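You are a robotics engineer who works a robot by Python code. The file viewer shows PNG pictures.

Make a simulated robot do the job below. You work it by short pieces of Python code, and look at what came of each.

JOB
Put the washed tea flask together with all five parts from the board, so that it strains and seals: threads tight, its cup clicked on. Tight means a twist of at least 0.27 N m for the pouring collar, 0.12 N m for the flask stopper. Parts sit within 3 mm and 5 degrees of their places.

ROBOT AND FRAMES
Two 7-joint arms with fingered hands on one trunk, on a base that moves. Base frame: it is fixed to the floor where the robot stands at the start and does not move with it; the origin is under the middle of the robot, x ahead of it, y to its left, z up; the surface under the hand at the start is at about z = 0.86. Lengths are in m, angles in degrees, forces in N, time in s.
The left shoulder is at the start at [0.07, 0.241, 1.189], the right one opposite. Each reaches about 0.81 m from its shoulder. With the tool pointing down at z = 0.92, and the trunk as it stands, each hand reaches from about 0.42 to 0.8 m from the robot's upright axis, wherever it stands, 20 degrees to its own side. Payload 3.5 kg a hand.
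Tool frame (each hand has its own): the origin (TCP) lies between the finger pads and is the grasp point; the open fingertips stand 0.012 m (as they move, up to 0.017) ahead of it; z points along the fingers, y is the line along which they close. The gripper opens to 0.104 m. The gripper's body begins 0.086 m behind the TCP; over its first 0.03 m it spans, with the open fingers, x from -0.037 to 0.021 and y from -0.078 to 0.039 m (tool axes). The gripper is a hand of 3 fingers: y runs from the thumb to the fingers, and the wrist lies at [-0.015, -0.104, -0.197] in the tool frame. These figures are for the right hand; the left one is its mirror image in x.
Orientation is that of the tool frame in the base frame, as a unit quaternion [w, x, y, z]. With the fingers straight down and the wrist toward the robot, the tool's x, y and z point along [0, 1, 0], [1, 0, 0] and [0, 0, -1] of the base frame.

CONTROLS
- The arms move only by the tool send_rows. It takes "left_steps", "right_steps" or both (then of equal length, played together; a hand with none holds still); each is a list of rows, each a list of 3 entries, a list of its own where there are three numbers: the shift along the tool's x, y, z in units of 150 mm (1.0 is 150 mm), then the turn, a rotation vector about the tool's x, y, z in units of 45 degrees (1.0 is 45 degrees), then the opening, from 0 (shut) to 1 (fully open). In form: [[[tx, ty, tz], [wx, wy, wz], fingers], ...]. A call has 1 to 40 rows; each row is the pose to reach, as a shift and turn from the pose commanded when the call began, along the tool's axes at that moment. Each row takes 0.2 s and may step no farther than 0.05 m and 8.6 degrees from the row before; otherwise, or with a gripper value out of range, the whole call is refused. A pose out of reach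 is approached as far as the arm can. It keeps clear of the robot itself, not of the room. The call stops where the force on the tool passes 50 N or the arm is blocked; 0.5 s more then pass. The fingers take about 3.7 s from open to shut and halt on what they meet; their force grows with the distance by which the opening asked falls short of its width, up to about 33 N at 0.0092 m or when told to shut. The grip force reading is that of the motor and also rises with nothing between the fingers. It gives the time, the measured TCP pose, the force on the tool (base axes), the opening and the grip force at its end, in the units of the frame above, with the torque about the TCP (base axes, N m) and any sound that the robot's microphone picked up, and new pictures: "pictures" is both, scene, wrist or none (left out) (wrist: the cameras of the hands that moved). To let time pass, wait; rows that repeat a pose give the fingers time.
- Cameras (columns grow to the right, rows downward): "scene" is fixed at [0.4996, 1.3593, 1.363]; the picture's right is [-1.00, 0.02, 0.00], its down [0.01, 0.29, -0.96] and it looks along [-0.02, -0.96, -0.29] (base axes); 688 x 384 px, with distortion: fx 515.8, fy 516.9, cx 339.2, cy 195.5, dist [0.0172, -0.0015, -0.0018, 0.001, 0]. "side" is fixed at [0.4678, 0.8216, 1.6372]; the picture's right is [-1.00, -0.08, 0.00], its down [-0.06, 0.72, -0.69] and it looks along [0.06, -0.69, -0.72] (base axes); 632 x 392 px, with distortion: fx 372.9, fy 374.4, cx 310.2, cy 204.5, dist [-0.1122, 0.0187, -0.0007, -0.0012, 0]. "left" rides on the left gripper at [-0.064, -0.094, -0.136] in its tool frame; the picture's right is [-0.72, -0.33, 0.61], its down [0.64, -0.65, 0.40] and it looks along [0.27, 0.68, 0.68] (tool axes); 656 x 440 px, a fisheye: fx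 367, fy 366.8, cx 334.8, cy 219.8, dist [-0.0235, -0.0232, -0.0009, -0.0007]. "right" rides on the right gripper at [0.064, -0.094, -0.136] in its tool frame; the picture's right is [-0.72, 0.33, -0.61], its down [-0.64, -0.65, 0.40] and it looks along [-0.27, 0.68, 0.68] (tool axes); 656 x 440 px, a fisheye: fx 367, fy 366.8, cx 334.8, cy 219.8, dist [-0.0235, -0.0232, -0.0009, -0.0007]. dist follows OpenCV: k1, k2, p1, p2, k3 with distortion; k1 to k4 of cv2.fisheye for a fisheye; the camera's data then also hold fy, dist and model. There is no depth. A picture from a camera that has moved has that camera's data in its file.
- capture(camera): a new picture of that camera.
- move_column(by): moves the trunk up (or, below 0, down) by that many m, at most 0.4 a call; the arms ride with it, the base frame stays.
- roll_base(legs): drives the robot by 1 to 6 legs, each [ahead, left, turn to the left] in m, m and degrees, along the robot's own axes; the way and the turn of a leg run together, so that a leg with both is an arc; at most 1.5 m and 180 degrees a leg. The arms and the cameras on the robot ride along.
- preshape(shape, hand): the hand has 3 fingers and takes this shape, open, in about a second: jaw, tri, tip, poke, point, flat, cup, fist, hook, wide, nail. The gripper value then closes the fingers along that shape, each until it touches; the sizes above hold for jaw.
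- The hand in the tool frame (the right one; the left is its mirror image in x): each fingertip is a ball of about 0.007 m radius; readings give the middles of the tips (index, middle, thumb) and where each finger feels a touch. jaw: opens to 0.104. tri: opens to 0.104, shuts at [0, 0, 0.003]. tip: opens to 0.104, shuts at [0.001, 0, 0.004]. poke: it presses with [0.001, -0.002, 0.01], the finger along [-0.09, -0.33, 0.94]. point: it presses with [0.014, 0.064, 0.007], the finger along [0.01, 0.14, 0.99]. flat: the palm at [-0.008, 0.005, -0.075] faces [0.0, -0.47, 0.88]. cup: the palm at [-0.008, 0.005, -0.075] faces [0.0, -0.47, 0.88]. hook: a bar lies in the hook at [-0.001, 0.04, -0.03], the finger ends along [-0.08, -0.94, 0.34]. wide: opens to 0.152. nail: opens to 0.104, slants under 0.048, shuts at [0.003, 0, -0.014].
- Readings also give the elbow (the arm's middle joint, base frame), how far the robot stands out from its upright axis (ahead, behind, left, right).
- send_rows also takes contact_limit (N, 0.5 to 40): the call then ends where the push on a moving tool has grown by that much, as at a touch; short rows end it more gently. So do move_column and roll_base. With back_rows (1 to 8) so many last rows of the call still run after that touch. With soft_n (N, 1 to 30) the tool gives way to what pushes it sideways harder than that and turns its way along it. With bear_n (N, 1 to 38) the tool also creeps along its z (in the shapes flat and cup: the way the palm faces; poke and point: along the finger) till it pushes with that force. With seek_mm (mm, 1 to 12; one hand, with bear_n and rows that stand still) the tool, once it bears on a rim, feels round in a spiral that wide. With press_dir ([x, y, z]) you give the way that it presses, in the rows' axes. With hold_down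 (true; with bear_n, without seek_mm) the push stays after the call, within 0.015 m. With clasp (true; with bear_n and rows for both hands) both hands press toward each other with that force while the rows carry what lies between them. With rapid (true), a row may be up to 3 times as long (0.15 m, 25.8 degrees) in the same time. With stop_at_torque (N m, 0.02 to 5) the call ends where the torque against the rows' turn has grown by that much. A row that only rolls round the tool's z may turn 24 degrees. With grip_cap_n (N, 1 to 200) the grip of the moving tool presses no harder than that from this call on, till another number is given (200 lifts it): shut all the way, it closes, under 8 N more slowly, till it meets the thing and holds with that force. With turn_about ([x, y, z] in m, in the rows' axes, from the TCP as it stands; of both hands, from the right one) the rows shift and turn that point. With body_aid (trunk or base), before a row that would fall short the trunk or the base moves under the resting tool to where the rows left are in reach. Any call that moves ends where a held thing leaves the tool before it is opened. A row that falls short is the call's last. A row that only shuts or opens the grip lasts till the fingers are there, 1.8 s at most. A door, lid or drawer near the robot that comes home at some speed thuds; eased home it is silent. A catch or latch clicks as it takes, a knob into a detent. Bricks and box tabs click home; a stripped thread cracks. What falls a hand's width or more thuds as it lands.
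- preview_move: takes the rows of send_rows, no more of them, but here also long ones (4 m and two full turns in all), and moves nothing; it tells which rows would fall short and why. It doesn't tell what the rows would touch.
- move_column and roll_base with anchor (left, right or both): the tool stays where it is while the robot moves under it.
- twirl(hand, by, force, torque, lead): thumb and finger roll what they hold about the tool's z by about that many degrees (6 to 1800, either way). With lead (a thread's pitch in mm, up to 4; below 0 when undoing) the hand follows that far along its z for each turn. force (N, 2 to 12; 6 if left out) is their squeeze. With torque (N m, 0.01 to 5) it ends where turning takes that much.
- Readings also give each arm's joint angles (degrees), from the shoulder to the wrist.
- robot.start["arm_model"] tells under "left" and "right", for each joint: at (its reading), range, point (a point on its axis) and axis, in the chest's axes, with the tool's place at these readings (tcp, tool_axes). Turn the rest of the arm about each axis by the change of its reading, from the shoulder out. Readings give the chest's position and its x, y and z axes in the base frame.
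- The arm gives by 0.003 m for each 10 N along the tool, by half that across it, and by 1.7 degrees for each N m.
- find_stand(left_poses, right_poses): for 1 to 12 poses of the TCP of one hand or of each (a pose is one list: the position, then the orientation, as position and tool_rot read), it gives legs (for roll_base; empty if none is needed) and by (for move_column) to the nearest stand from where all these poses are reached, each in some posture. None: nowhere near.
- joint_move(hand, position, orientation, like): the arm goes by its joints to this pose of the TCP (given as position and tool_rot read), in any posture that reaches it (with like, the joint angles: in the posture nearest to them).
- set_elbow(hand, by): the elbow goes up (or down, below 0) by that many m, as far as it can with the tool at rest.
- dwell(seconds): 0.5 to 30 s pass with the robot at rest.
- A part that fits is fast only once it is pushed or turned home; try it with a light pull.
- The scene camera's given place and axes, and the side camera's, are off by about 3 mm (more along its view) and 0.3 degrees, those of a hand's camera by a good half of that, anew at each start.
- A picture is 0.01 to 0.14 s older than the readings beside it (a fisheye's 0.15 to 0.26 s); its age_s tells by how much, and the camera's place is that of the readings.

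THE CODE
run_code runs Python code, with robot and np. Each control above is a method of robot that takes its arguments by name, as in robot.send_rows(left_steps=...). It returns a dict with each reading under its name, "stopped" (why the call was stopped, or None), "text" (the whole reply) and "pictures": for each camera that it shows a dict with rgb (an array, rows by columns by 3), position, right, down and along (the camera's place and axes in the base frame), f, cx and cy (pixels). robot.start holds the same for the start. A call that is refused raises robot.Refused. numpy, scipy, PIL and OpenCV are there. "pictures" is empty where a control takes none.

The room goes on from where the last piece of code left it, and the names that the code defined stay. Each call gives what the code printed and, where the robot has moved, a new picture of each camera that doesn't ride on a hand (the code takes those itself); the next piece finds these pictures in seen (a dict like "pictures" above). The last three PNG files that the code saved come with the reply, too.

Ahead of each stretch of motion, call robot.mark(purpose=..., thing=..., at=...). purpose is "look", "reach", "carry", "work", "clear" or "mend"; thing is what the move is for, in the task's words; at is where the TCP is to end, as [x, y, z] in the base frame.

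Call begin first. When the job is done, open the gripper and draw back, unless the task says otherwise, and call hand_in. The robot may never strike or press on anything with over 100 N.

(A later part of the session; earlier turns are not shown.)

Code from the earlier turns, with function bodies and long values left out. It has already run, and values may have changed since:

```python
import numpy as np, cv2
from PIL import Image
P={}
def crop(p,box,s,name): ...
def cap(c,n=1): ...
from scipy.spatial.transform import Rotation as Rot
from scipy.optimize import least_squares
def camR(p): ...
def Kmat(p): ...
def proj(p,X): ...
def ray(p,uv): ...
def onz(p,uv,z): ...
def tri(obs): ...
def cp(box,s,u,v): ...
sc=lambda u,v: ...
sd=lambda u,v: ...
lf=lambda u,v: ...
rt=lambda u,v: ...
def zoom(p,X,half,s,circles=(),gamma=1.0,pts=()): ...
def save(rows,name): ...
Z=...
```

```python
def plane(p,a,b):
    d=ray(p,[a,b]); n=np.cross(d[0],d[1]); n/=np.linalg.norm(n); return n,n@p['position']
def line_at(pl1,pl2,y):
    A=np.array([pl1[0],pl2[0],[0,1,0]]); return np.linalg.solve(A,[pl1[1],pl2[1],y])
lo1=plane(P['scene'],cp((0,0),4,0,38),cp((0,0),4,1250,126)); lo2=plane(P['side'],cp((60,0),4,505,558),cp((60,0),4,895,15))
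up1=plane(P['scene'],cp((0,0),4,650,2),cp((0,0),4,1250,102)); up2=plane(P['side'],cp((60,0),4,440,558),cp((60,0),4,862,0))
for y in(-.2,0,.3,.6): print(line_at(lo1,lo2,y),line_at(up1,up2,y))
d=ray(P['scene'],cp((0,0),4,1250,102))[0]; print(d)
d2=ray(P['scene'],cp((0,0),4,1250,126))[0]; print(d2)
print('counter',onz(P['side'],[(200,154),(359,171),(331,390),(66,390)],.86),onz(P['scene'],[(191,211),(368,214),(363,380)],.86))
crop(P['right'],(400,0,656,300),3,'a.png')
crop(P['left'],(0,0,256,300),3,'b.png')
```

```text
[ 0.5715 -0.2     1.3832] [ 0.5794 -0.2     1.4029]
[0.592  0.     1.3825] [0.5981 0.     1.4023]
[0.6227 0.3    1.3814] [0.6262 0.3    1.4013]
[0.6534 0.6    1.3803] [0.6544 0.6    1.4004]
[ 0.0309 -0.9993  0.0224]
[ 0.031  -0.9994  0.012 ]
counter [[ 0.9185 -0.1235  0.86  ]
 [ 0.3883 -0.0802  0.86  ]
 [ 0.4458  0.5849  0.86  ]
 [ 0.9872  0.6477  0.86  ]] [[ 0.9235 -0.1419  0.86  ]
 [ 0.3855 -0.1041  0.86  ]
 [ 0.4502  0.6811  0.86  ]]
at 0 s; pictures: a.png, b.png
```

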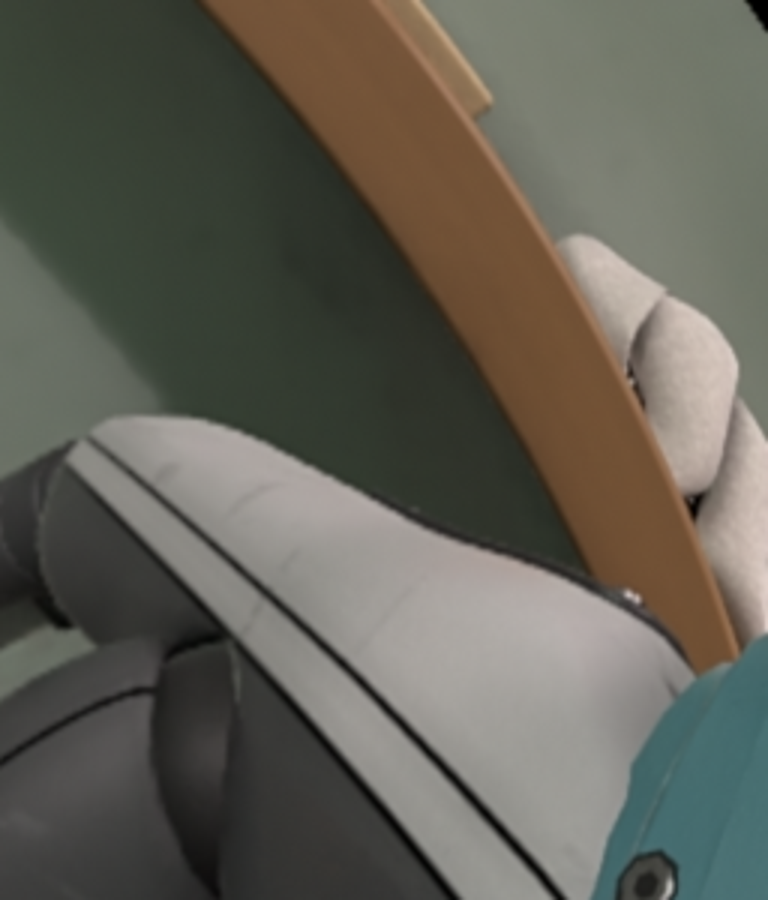

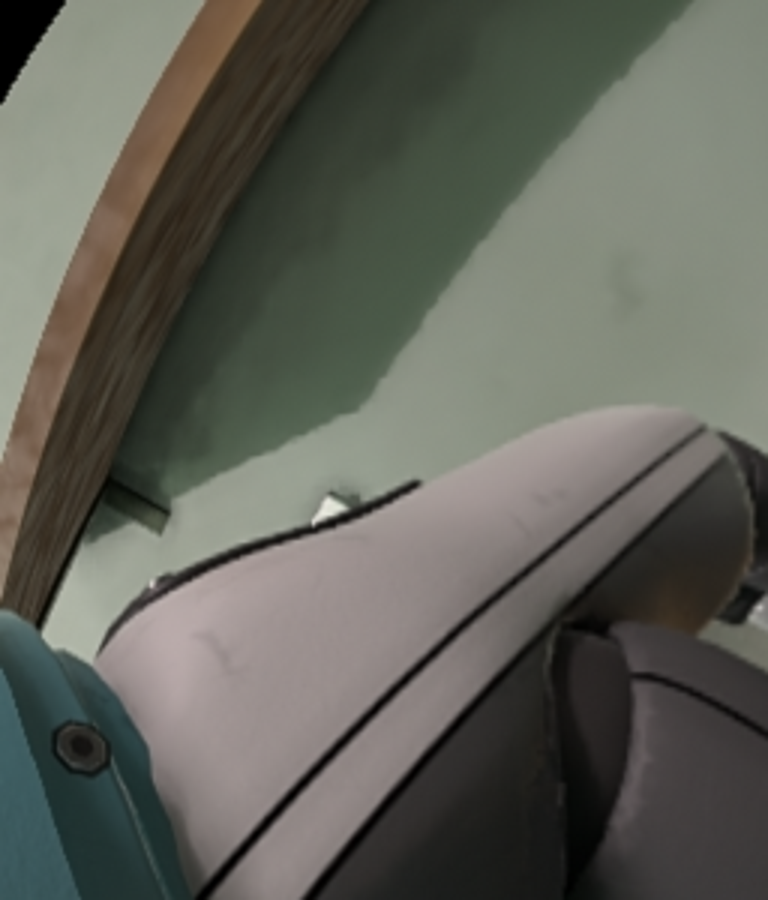

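```python
from scipy.spatial.transform import Slerp
from scipy.interpolate import PchipInterpolator
S=dict(robot.start)
def q2R(q): return Rot.from_quat([q[1],q[2],q[3],q[0]])
def R2q(R): q=R.as_quat(); return [float(q[3]),float(q[0]),float(q[1]),float(q[2])]
def pose(h): return np.array(S[h+'_position'],float),q2R(S[h+'_tool_rot'])
def down(yaw):
    a=np.radians(yaw); y=np.array([np.cos(a),np.sin(a),0]); z=np.array([0,0,-1.]); return Rot.from_matrix(np.c_[np.cross(y,z),y,z])
def sideR(head,pitch=0):
    a=np.radians(head); b=np.radians(pitch)
    z=np.array([np.cos(a)*np.cos(b),np.sin(a)*np.cos(b),-np.sin(b)]); y=np.array([np.sin(a),-np.cos(a),0]); return Rot.from_matrix(np.c_[np.cross(y,z),y,z])
def row(p0,R0,p,R,g): return [[float(v) for v in R0.inv().apply(np.array(p)-p0)/.15],[float(v) for v in np.degrees((R0.inv()*R).as_rotvec())/45],float(g)]
AM=robot.start['arm_model']
def fk(h,q,chest=None):
    m=AM[h]; R=np.eye(3); t=np.zeros(3); pts=[]
    for i in range(7):
        a=np.array(m['axis'][i]); a=a/np.linalg.norm(a); pt=np.array(m['point'][i]); pts.append(R@pt+t)
        Ri=Rot.from_rotvec(a*np.radians(q[i]-m['at'][i])).as_matrix()
        t=t+R@(pt-Ri@pt); R=R@Ri
    C=np.array(S['chest axes']).T; c=np.array(S['chest position'])
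    return C@(R@np.array(m['tcp'])+t)+c, Rot.from_matrix(C@R@np.array(m['tool_axes']).T), np.array(pts)@C.T+c
def ik(h,p,R,q0):
    rg=np.array(AM[h]['range']); q0=np.clip(q0,rg[:,0]+1.1,rg[:,1]-1.1)
    def f(q):
        a,b,_=fk(h,q); return np.r_[(a-p)*1000,np.degrees((R.inv()*b).as_rotvec())*3,(q-q0)*.01]
    r=least_squares(f,q0,bounds=(rg[:,0]+1,rg[:,1]-1)); return r.x,np.linalg.norm(r.fun[:6])
print(fk('left',S['left_joint angles'])[0],fk('right',S['right_joint angles'])[0])
F=np.array([.6217,.0547])
def prev(h,wps):
    p0,R0=pose(h); r=robot.preview_move(**{h+'_steps':[row(p0,R0,p,R,1) for p,R in wps]}); return r['text']
for head in(60,75,90):
  for pitch in (0,15):
    R=sideR(head,pitch); g=np.r_[F,.95]; pre=g-R.apply([0,0,.09])
    q,e=ik('right',g,R,np.array([40,20,0,70,0,0,0.])); print(head,pitch,q.round(0),round(e,2),fk('right',q)[2][[3,5]].round(3).tolist())
    print(prev('right',[([.55,-.06,1.13],Slerp([0,1],Rot.concatenate([pose('right')[1],R]))(.5)),(pre,R),(g,R)]))
print(prev('left',[([.616,.45,1.0],down(0)),([.616,.45,.94],down(0)),([.616,.45,1.05],down(0)),([.62,.055,1.13],down(-20)),([.62,.055,1.06],down(-20))]+[([.62,.055,1.06],down(y)) for y in (0,20,40,50,60,70,30,0,-30,-60,-70,-80,-90,-100)]))
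```

```text
[0.3716 0.4288 1.173 ] [0.5467 0.0124 1.2551]
60 0 [ 21. -21.  -9.  82.  37. -14.  36.] 0.0 [[0.161, -0.128, 0.922], [0.433, -0.064, 0.935]]
every row is in reach
right fingertips at the last pose, as now bent (base frame): [[0.673, 0.029, 0.956], [0.674, 0.029, 0.939], [0.571, 0.086, 0.95]]
60 15 [ 23. -22. -11.  89.   2. -32.  60.] 0.01 [[0.167, -0.123, 0.927], [0.434, -0.061, 0.986]]
every row is in reach
right fingertips at the last pose, as now bent (base frame): [[0.674, 0.03, 0.955], [0.673, 0.027, 0.938], [0.571, 0.086, 0.949]]
75 0 [ 28. -11. -11.  76.  66. -26.  19.] 0.01 [[0.198, -0.175, 0.922], [0.47, -0.109, 0.935]]
every row is in reach
right fingertips at the last pose, as now bent (base frame): [[0.678, 0.043, 0.956], [0.679, 0.044, 0.939], [0.565, 0.072, 0.95]]
75 15 [ 29. -16.  -7.  84.  33. -41.  37.] 0.0 [[0.201, -0.154, 0.93], [0.47, -0.106, 0.986]]
every row is in reach
right fingertips at the last pose, as now bent (base frame): [[0.678, 0.045, 0.955], [0.679, 0.041, 0.938], [0.565, 0.072, 0.949]]
90 0 [ 38. -16.   6.  63.  71. -51.   3.] 0.01 [[0.238, -0.16, 0.95], [0.517, -0.143, 0.935]]
every row is in reach
right fingertips at the last pose, as now bent (base frame): [[0.679, 0.058, 0.956], [0.68, 0.059, 0.939], [0.562, 0.057, 0.95]]
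90 15 [ 38. -10.  -6.  73.  55. -50.  21.] 0.0 [[0.244, -0.187, 0.947], [0.517, -0.14, 0.986]]
every row is in reach
right fingertips at the last pose, as now bent (base frame): [[0.679, 0.06, 0.955], [0.68, 0.056, 0.938], [0.562, 0.057, 0.949]]
left hand would fall short: row 7, 8, 9, 10, 11, 12, 13, 19 (row 7: the arm would meet the other arm; short by 0.0 m and 12.0 degrees; the last pose is in reach with the trunk moved by -0.1 m; with body_aid the robot looks for a place from which the rows are in reach)
left fingertips at the last pose, as now bent (base frame): [[0.605, -0.001, 1.057], [0.621, -0.005, 1.056], [0.631, 0.113, 1.058]]
at 0 s; pictures: scene, side
```

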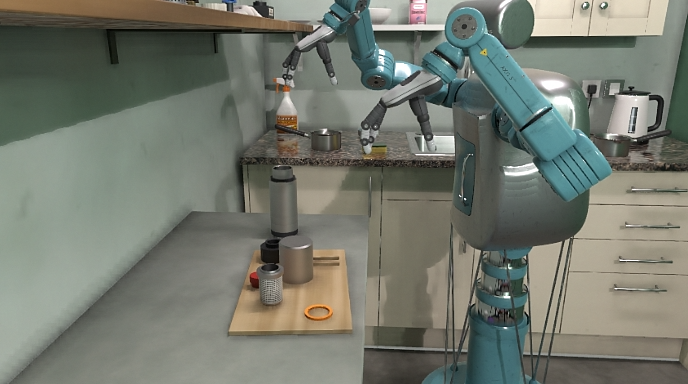

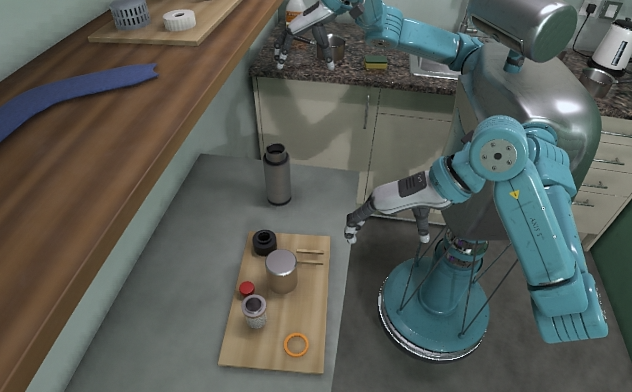

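```python
G={'left':1.0,'right':1.0}
LOG=[]
def path(h,wps,g=None,v=.04,w=7.0,n=None,start=None):
    p0,R0=start or pose(h)
    ps=np.array([p0]+[np.array(x[0],float) for x in wps]); Rs=[R0]+[x[1] for x in wps]
    d=[max(np.linalg.norm(ps[i+1]-ps[i])/v,np.degrees((Rs[i].inv()*Rs[i+1]).magnitude())/w,1e-3) for i in range(len(wps))]
    s=np.r_[0,np.cumsum(d)]
    if n is None: n=int(max(2,np.ceil(s[-1]*1.3)))
    u=np.arange(1,n+1)/n; u=.5*u+.5*(3*u**2-2*u**3); u=np.clip(u*s[-1],0,s[-1])
    pp=PchipInterpolator(s,ps)(u); rv=PchipInterpolator(s,np.array([(R0.inv()*R).as_rotvec() for R in Rs]))(u)
    g=G[h] if g is None else g
    return [row(p0,R0,pp[i],R0*Rot.from_rotvec(rv[i]),g) for i in range(n)]
def send(show=True,**kw):
    r=robot.send_rows(**kw); S.update({k:v for k,v in r.items()}); LOG.append({k:v for k,v in r.items() if k!='pictures'})
    for h in G:
        if h+'_steps' in kw: G[h]=kw[h+'_steps'][-1][2]
    if show: print(r['text'])
    return r
RR=sideR(90,10); gR=np.r_[F,.965]; preR=gR-RR.apply([0,0,.075])
mid=Slerp([0,1],Rot.concatenate([pose('right')[1],RR]))(.55)
wr=[([.575,-.045,1.10],mid),(preR,RR)]
wl=[([.56,.445,1.07],down(0)),([.6162,.4497,.975],down(0))]
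n=max(len(path('right',wr)),len(path('left',wl)))
rr=path('right',wr,n=n); ll=path('left',wl,g=.72,n=n)
print(n,robot.preview_move(left_steps=ll,right_steps=rr)['text'])
robot.mark(purpose='reach',thing='strainer (left hand) and flask body (right hand)',at=[.6162,.4497,.975])
r=send(left_steps=ll,right_steps=rr)
P1={c:cap(c,4) for c in P}
Image.fromarray(P1['left']['rgb']).resize((1312,880),Image.BICUBIC).save('a.png')
Image.fromarray(P1['right']['rgb']).resize((1312,880),Image.BICUBIC).save('b.png')
```

```text
15 every row is in reach
left fingertips at the last pose, as now bent (base frame): [[0.675, 0.444, 0.972], [0.676, 0.461, 0.971], [0.558, 0.45, 0.973]]
right fingertips at the last pose, as now bent (base frame): [[0.679, -0.015, 0.983], [0.68, -0.016, 0.966], [0.562, -0.017, 0.978]]
time: 3.5
left_position: [0.6174, 0.4488, 0.9749]
left_tool_rot: [0.0, 0.707, 0.707, 0.001]
left_force: [0.3, 0.0, 0.0]
left_ft_torque: [-0.01, -0.03, -0.02]
left_finger_gap: 0.0746
left_finger_force: 0.1
left_shape: jaw
left_fingertips: [[-0.0055, 0.0439, 0.0039], [0.0109, 0.0452, 0.0037], [-0.0001, -0.0456, 0.0031]]
left_joint angles: [-50.8, 127.7, 32.7, 74.7, 110.2, -30.1, 12.6]
left_elbow: [0.2501, 0.4706, 1.2708]
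right_position: [0.6218, -0.0183, 0.9782]
right_tool_rot: [-0.457, 0.541, 0.542, 0.453]
right_force: [0.2, -0.4, -0.4]
right_ft_torque: [0.0, -0.02, -0.01]
right_finger_gap: 0.1038
right_finger_force: 0.1
right_shape: jaw
right_fingertips: [[0.0056, 0.0581, 0.0036], [-0.0116, 0.0585, 0.0038], [-0.0003, -0.0592, 0.0016]]
right_joint angles: [43.3, 17.4, -30.2, 77.8, 87.0, -34.4, 29.0]
right_elbow: [0.259, -0.3175, 0.9626]
left joints allow a turn about the tool's z of: [40.0, -80.0]
right joints allow a turn about the tool's z of: [110.0, 0.0]
trunk travel left (down, up): [-0.285, 0.469]
robot x, y, heading: [0.0008, 0.0022, 0.1]
stands out: [0.698, 0.24, 0.543, 0.389]
chest position: [0.0501, -0.0001, 1.1923]
chest axes: [[0.9903, 0.0, -0.139], [0.0, 1.0, 0.0], [0.139, 0.0, 0.9903]]
at 4 s; pictures: scene, side, a.png, b.png
```

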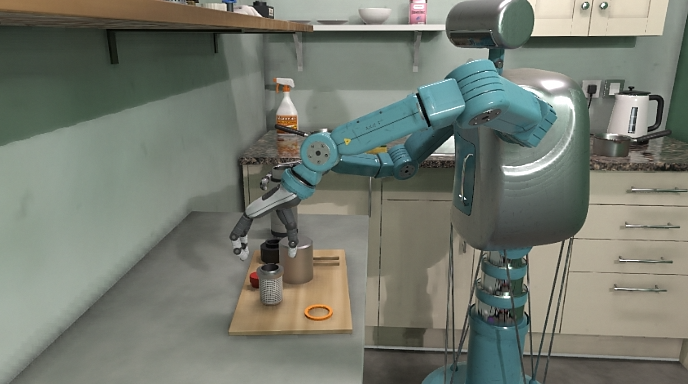

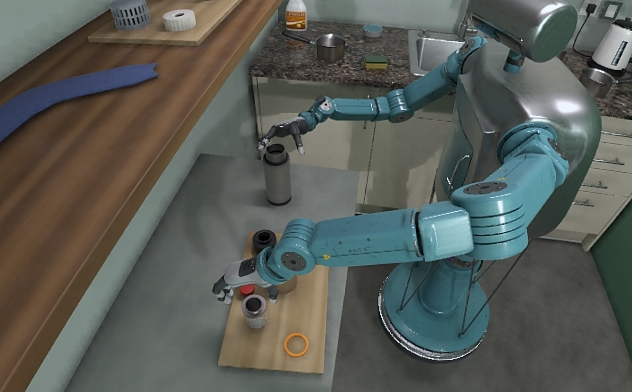

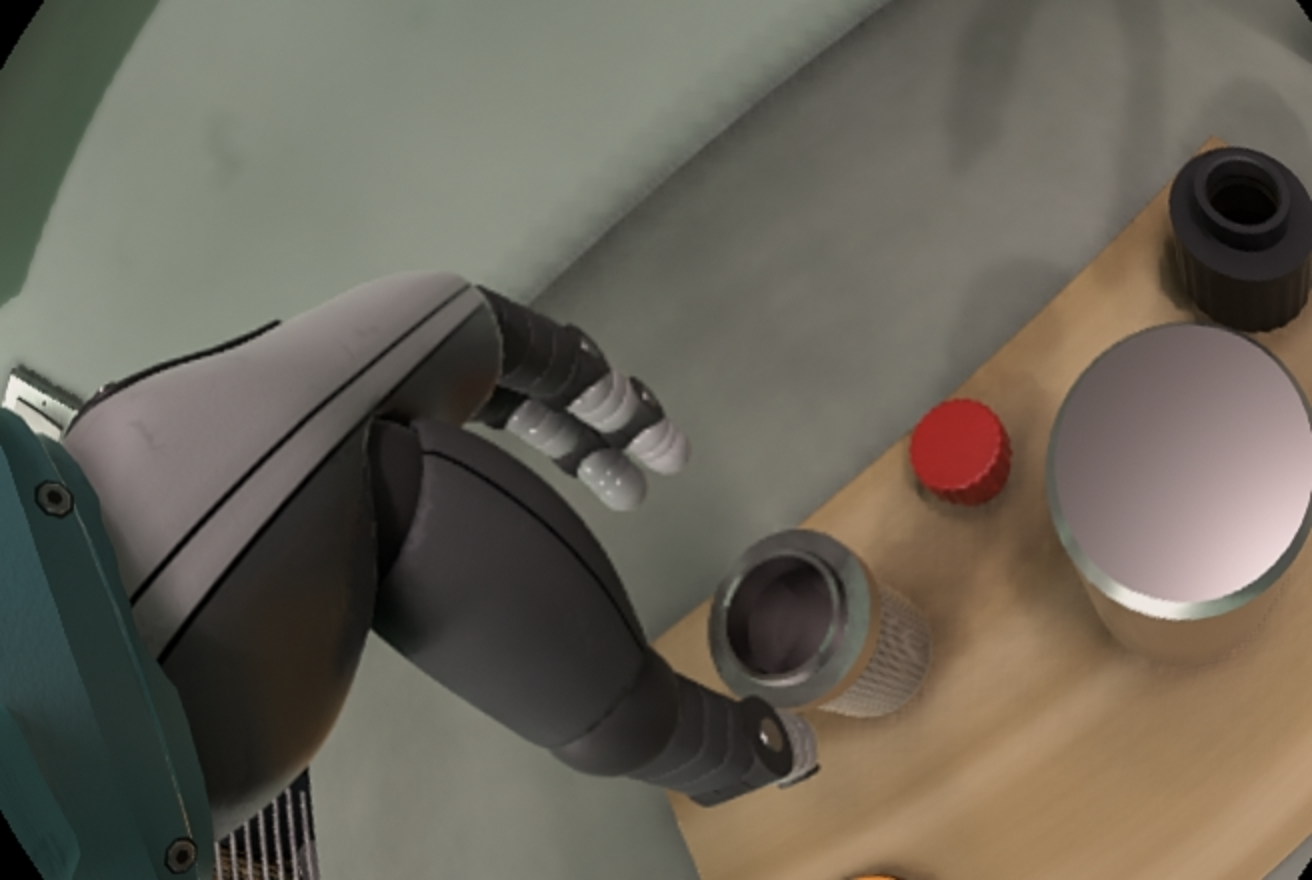

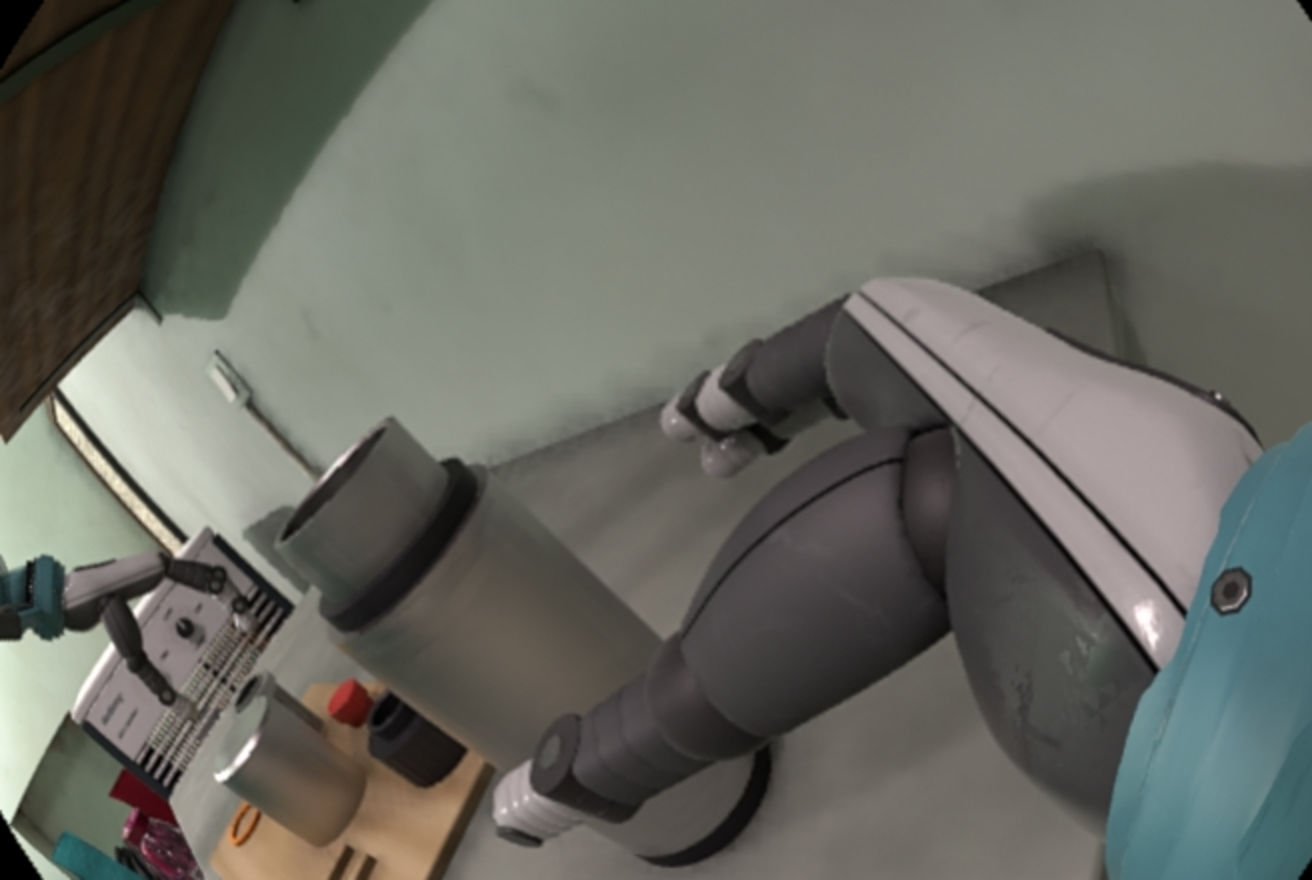

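```python
def warp(p,X,gamma):
    uv=proj(p,X.reshape(-1,3)).reshape(X.shape[0],X.shape[1],2).astype(np.float32)
    a=cv2.remap(p['rgb'],uv[...,0],uv[...,1],cv2.INTER_CUBIC); return (255*(a/255.)**gamma).astype(np.uint8).copy()
def ticks(a,k):
    H,W=a.shape[:2]
    for i in range(-20,21):
        x=int(W/2+i*10*k); y=int(H/2+i*10*k)
        cv2.line(a,(x,0),(x,14 if i==0 else 7),(255,255,0),1); cv2.line(a,(0,y),(14 if i==0 else 7,y),(255,255,0),1)
    cv2.drawMarker(a,(W//2,H//2),(0,255,255),cv2.MARKER_CROSS,14,1)
def planeview(p,C,e1,e2,hw,hh,k,gamma,circles):
    C=np.array(C,float); W,H=int(2*hw*k),int(2*hh*k)
    u=(np.arange(W)-W/2)/k/1000; v=(np.arange(H)-H/2)/k/1000
    a=warp(p,C+u[None,:,None]*e1+v[:,None,None]*e2,gamma); ticks(a,k); n=np.cross(e1,e2)
    t=np.linspace(0,2*np.pi,72,endpoint=False)
    for (cx,cy,cz,r) in circles:
        X=np.c_[cx+r*np.cos(t),cy+r*np.sin(t),cz+0*t]; d=X-p['position']; Y=p['position']+d*(((C-p['position'])@n)/(d@n))[:,None]-C
        for q in Y: cv2.circle(a,(int(round(W/2+q@e1*1000*k)),int(round(H/2+q@e2*1000*k))),1,(0,255,0),-1)
    return a
def top(p,C,hw=40,k=8,gamma=.8,circles=()):  # right=+x, up=+y
    return planeview(p,C,np.array([1.,0,0]),np.array([0,-1.,0]),hw,hw,k,gamma,circles)
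def elev(p,C,hw=50,hh=50,k=8,gamma=.8,circles=()):
    d=np.array(C,float)-p['position']; d[2]=0; d/=np.linalg.norm(d); e1=np.array([d[1],-d[0],0]); print('elev right axis',e1[:2],'cam',p['position'])
    return planeview(p,C,e1,np.array([0,0,-1.]),hw,hh,k,gamma,circles)
save([[top(p,[.6162,.4497,.939],35) for p in (P1['left'],P['left'])],[top(p,[.6162,.4497,.939],35) for p in (P['scene'],P['side'])]],'a.png')
save([[elev(P1['right'],np.r_[F,1.03])]],'b.png')
save([[top(p,np.r_[F,1.041],35) for p in (P1['right'],P['right'])],[top(p,np.r_[F,1.041],35) for p in (P['scene'],P['side'])]],'c.png')
```

```text
elev right axis [ 0.9048 -0.4257] cam [ 0.5292 -0.1419  1.0661]
at 4 s; pictures: a.png, b.png, c.png
```

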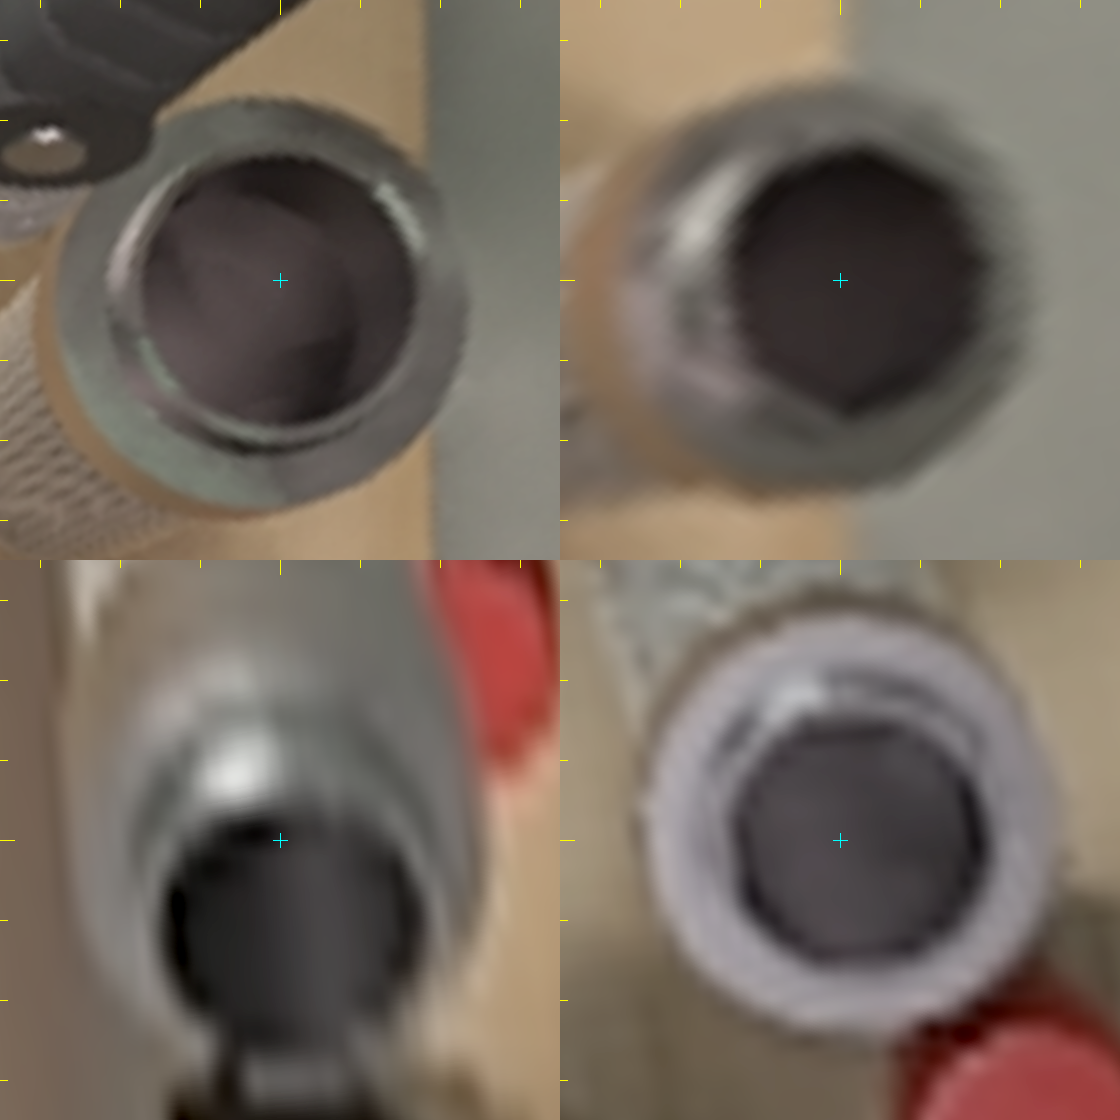

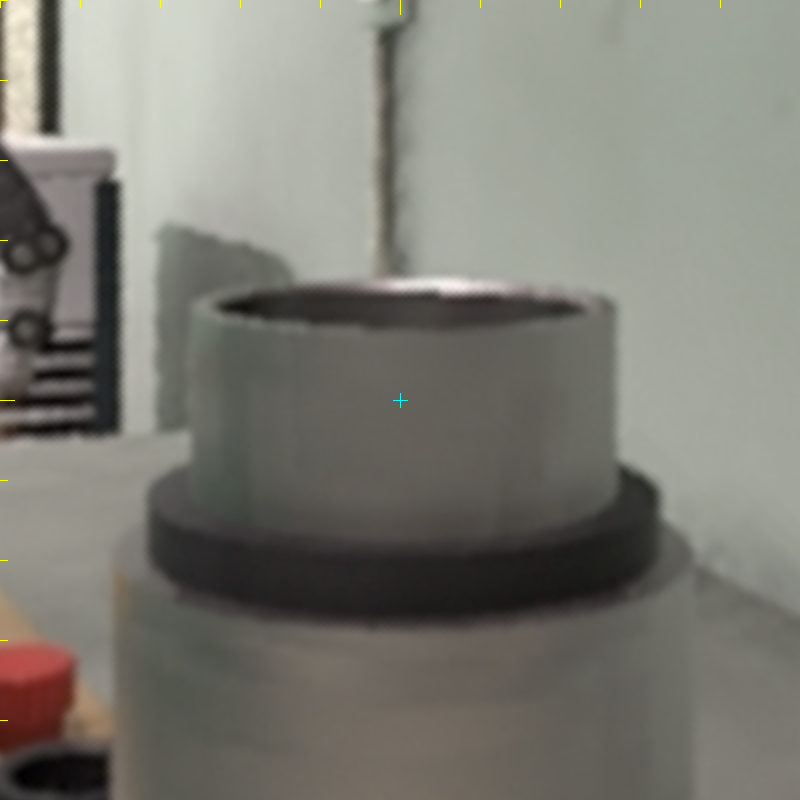

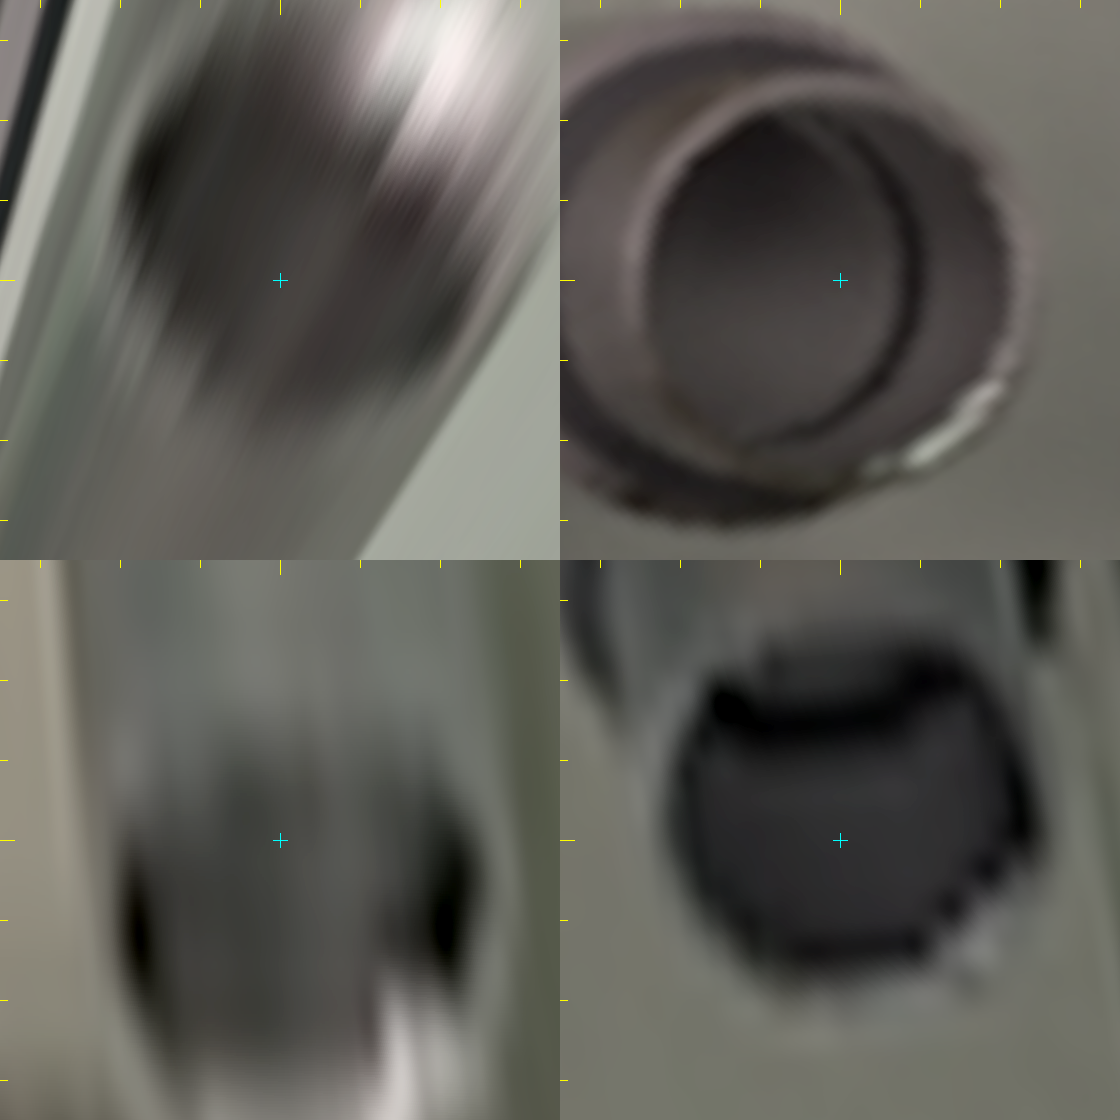

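```python
V=[P1['left'],P['left'],P['right'],P['scene'],P['side'],P1['right']]
def six(C,hw,k,g,name):
    a=[top(p,C,hw,k,g) for p in V]; save([a[:3],a[3:]],name)
six([.6309,.2442,.9131],40,6,.5,'a.png')
six([.6509,.382,.8904],30,8,.8,'b.png')
six([.5725,.3431,.9514],48,5,.9,'c.png')
```

```text
at 4 s; pictures: a.png, b.png, c.png
```

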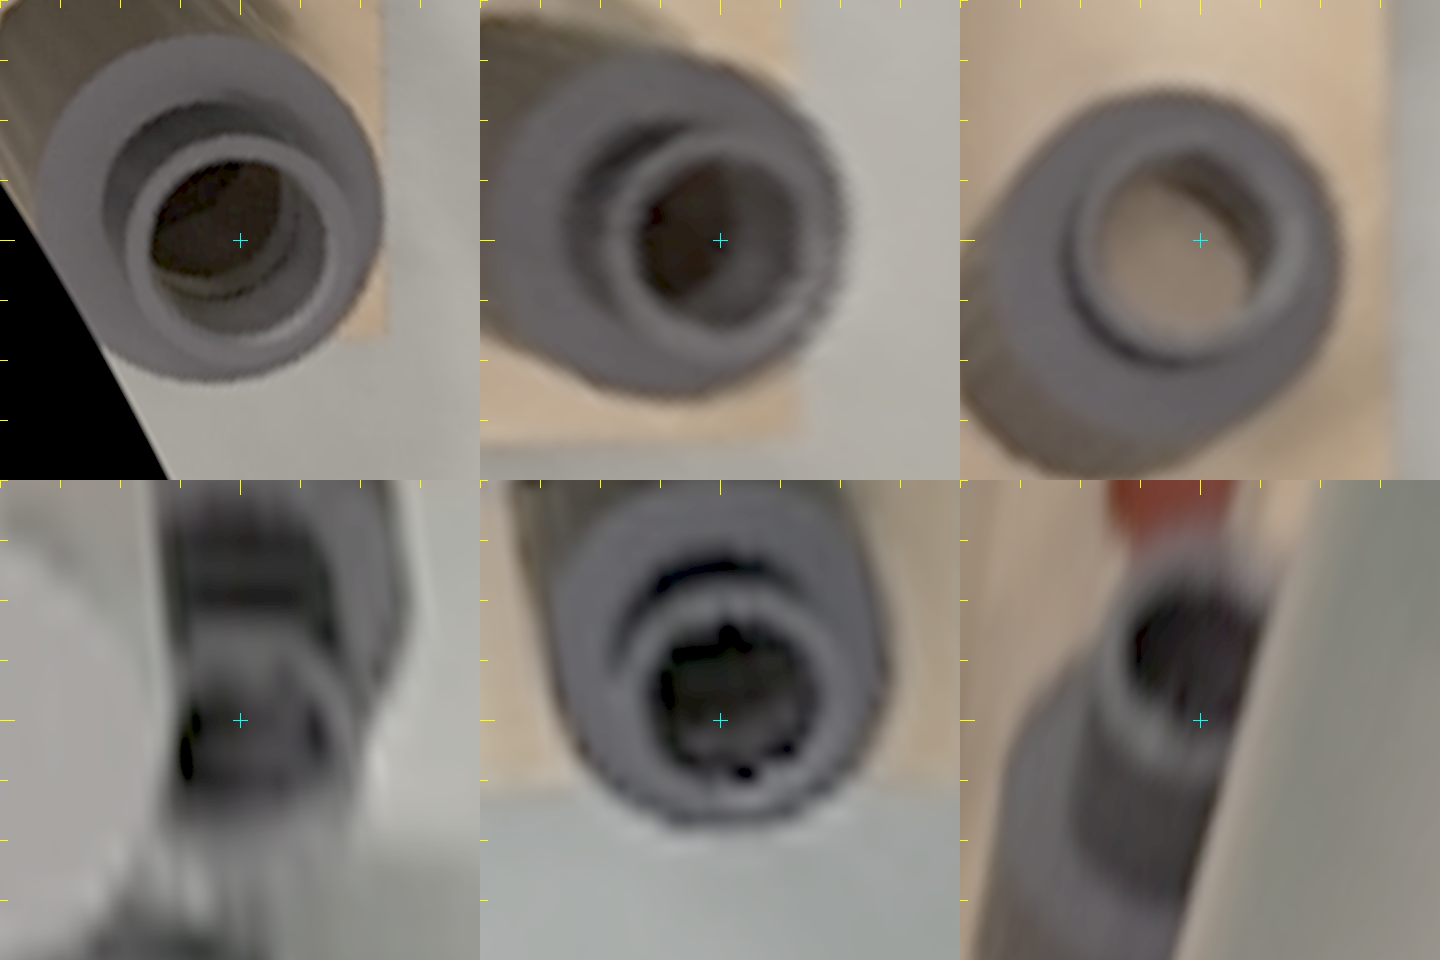

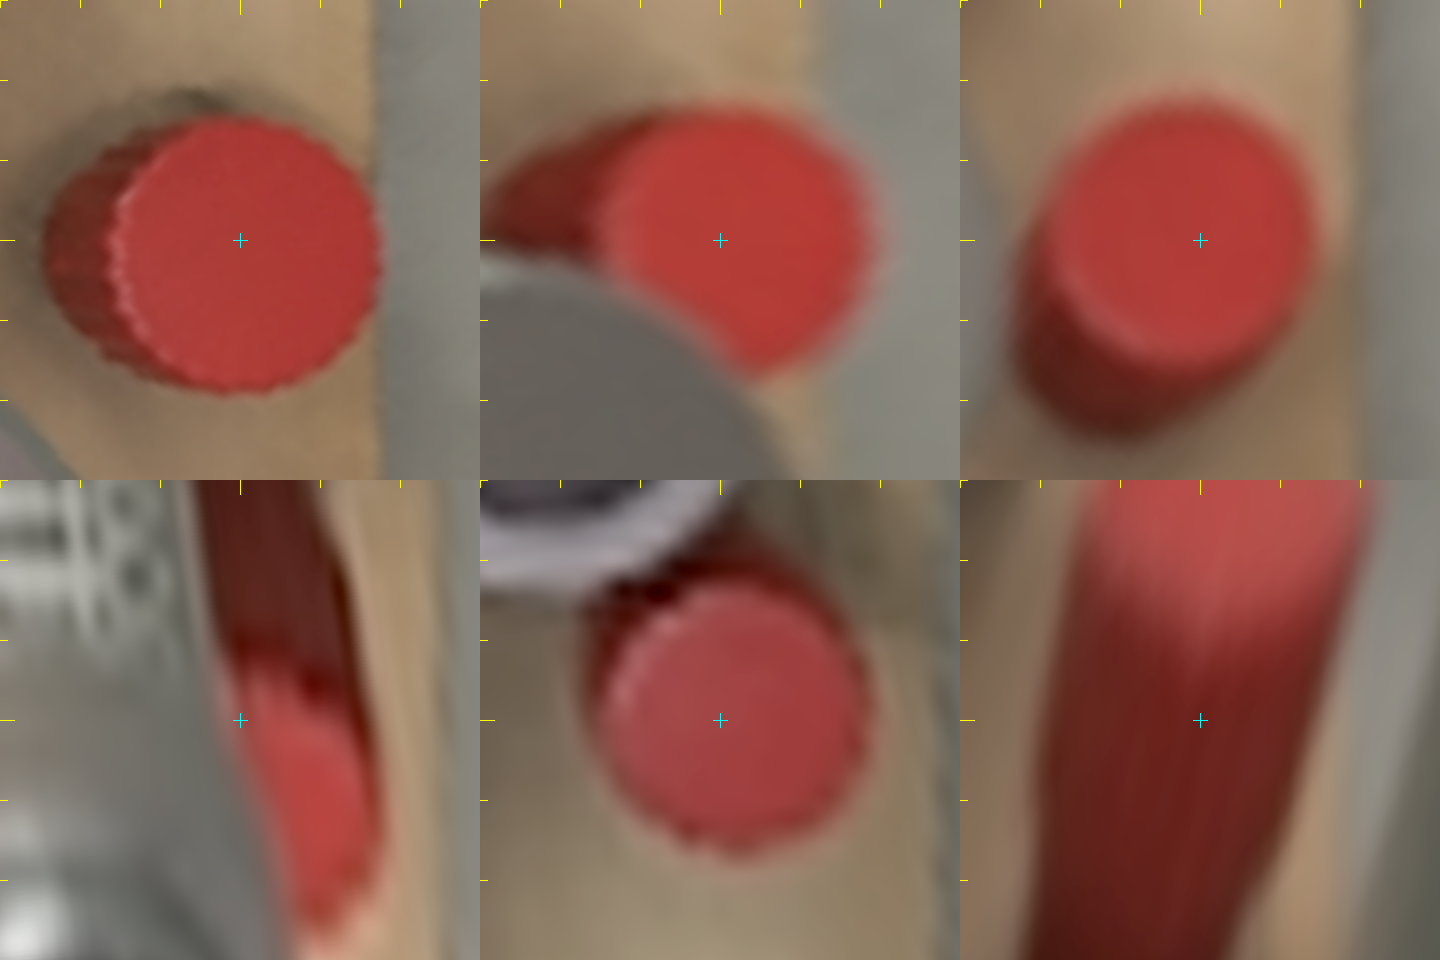

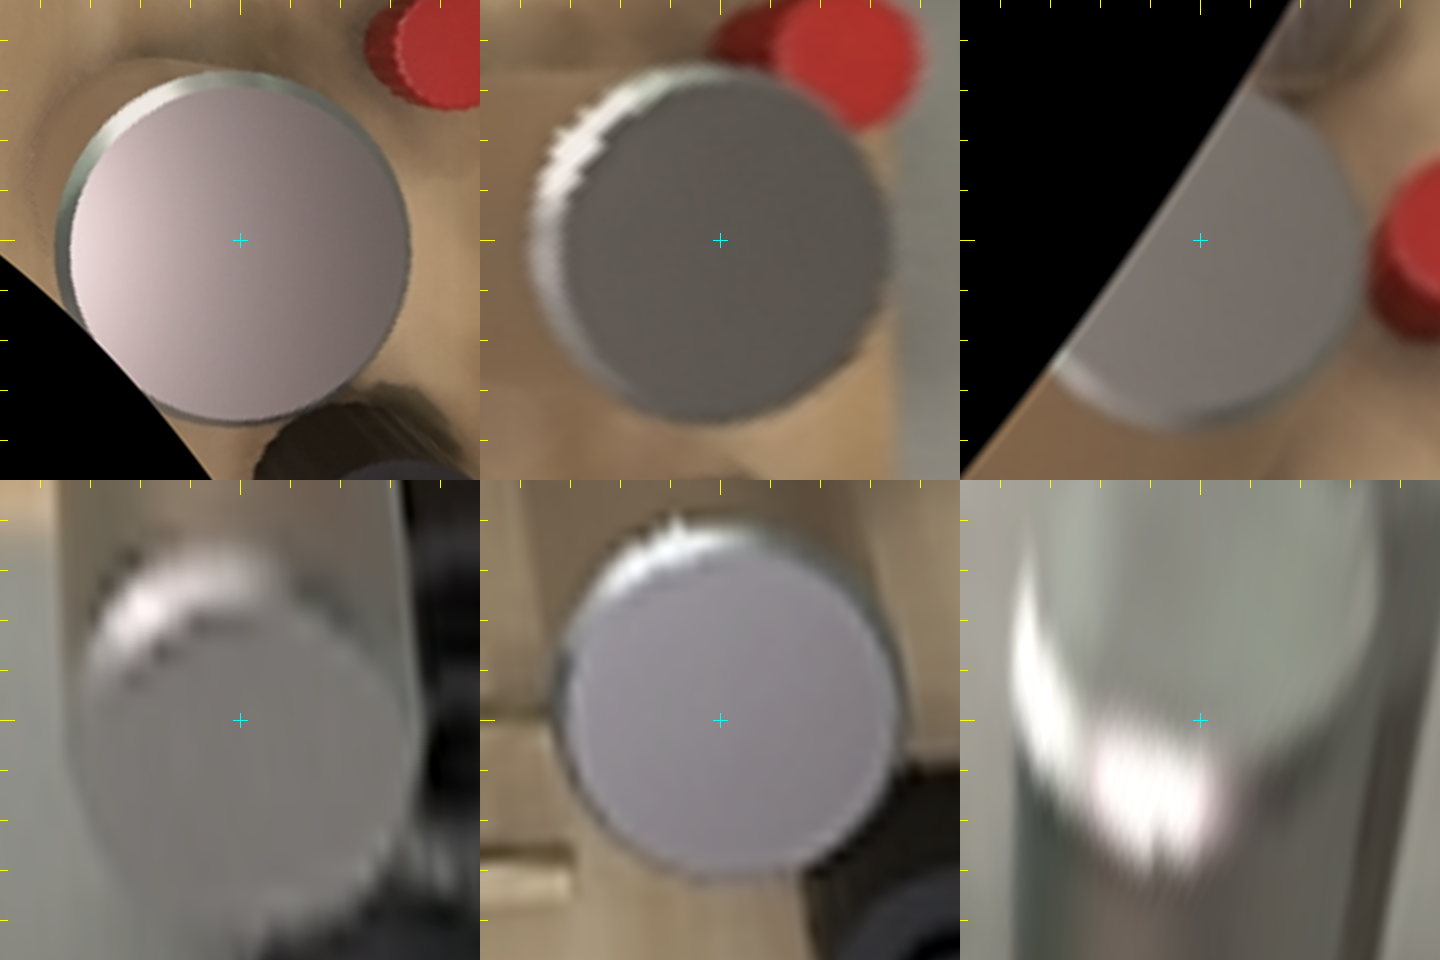

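```python
VW={'L1':(P1['left'],'left'),'L0':(P['left'],'left'),'R0':(P['right'],'right'),'sc':(P['scene'],'scene'),'sd':(P['side'],'side'),'R1':(P1['right'],'right')}
OBS=[];X0={}
def add(name,C,d):
    X0.setdefault(name,np.array(C,float))
    for k,o in d.items(): OBS.append((name,k,proj(VW[k][0],np.array(C)+[o[0]/1000,o[1]/1000,0])[0]))
add('collar',[.6309,.2442,.9131],dict(L1=(0,-1.3),L0=(0,-.6),R0=(-2.3,-.5),sc=(1.7,-5),sd=(2.5,3.3),R1=(2.5,10)))
add('stopper',[.6509,.382,.8904],dict(L1=(.9,-1.9),L0=(2.6,-.1),R0=(-2,1.2),sc=(1.3,-12),sd=(2.1,0),R1=(4.6,27)))
add('cup',[.5725,.3431,.9514],dict(L1=(-.2,-2.6),L0=(1.4,-2),R0=(-2,-1),sc=(1,-12),sd=(2.4,.8)))
add('strainer',[.6162,.4497,.939],dict(L1=(-.1,-1.4),L0=(2.1,.1),sc=(1.5,-12),sd=(2.6,-.4)))
add('flask',[.6217,.0547,1.041],dict(R0=(-1.5,0),sc=(2.7,-10.6),sd=(1.6,4.4)))
add('flask',[.6217,.0547,1.0419],dict(R1=(.45,-.2)))
for nm,X,ob in[('ring',[.5231,.4986,.8735],[('sc',cp((298,293),15,310,281)),('sd',cp((277,323),15,289,323)),('L0',cp((375,265),12,322,322))]),
  ('c1',[.6829,.1961,.8707],[('sc',sc(240,600)[1]),('sd',sd(222,482)[1]),('L0',lf(775,65)[1]),('R0',rt(574,650)[1])]),
  ('c2',[.4661,.1934,.8696],[('sc',sc(778,597)[1]),('sd',sd(626,506)[1]),('R0',rt(152,1190)[1])])]:
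    X0[nm]=np.array(X); OBS+= [(nm,k,np.array(uv)) for k,uv in ob]
CAMS=['left','right','scene','side']
def corr(p,c):
    q=dict(p); R=camR(p); q['position']=p['position']+R.T@(c[:3]/1000); R2=Rot.from_rotvec(np.radians(c[3:])).as_matrix()@R
    q['right'],q['down'],q['along']=R2; return q
def bundle():
    names=list(X0)
    def f(x):
        c=x[:24].reshape(4,6); X=x[24:].reshape(-1,3)/1000; res=[]
        for nm,k,uv in OBS:
            p,cn=VW[k]; res+=list((proj(corr(p,c[CAMS.index(cn)]),X[names.index(nm)]+X0[nm])[0]-uv)/.4)
        for i in range(4): res+=list(c[i]/(np.array([1.5,1.5,1.5,.17,.17,.17]) if i<2 else np.array([3,3,5,.3,.3,.3])))
        return np.array(res)
    r=least_squares(f,np.zeros(24+3*len(names)),loss='soft_l1',diff_step=None,x_scale=1.0)
    CC={cn:r.x[6*i:6*i+6] for i,cn in enumerate(CAMS)}; XX={nm:X0[nm]+r.x[24+3*i:27+3*i]/1000 for i,nm in enumerate(names)}
    print(np.sqrt(np.mean(r.fun**2))); [print(k,v) for k,v in {**CC,**XX}.items()]; return CC,XX
CC,XX=bundle()
def tips(h): 
    p,R=pose(h); return p+R.apply(np.array(S[h+'_fingertips']))
def tipview(p,h):
    out=[]
    for T in tips(h):
        d=T-p['position']; d/=np.linalg.norm(d); z=pose(h)[1].apply([0,0,1]); e1=np.cross(z,d); e1/=np.linalg.norm(e1); e2=np.cross(d,e1)
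        a=planeview(p,T,e1,e2,18,18,10,.8,()); cv2.circle(a,(180,180),70,(0,255,0),1); out.append(a)
    return out
save([tipview(corr(P1['left'],CC['left']),'left'),tipview(corr(P1['right'],CC['right']),'right')],'a.png')
```

```text
0.5948131310114213
left [-0.5391 -0.7295  0.1611 -0.0981 -0.1591 -0.061 ]
right [ 4.7761 -0.5233 -2.6416  0.1402 -0.1239 -0.0639]
scene [ 1.1316 -0.4108  3.5349  0.113   0.0369 -0.0228]
side [ 1.526  -0.6532 -0.7158 -0.2453 -0.0649  0.2013]
collar [0.6314 0.2418 0.9132]
stopper [0.6499 0.3796 0.8949]
cup [0.5723 0.3404 0.9534]
strainer [0.6155 0.4468 0.942 ]
flask [0.6231 0.0508 1.0397]
ring [0.5219 0.4963 0.8736]
c1 [0.6832 0.1928 0.8701]
c2 [0.4654 0.1899 0.8689]
at 4 s; pictures: a.png
```

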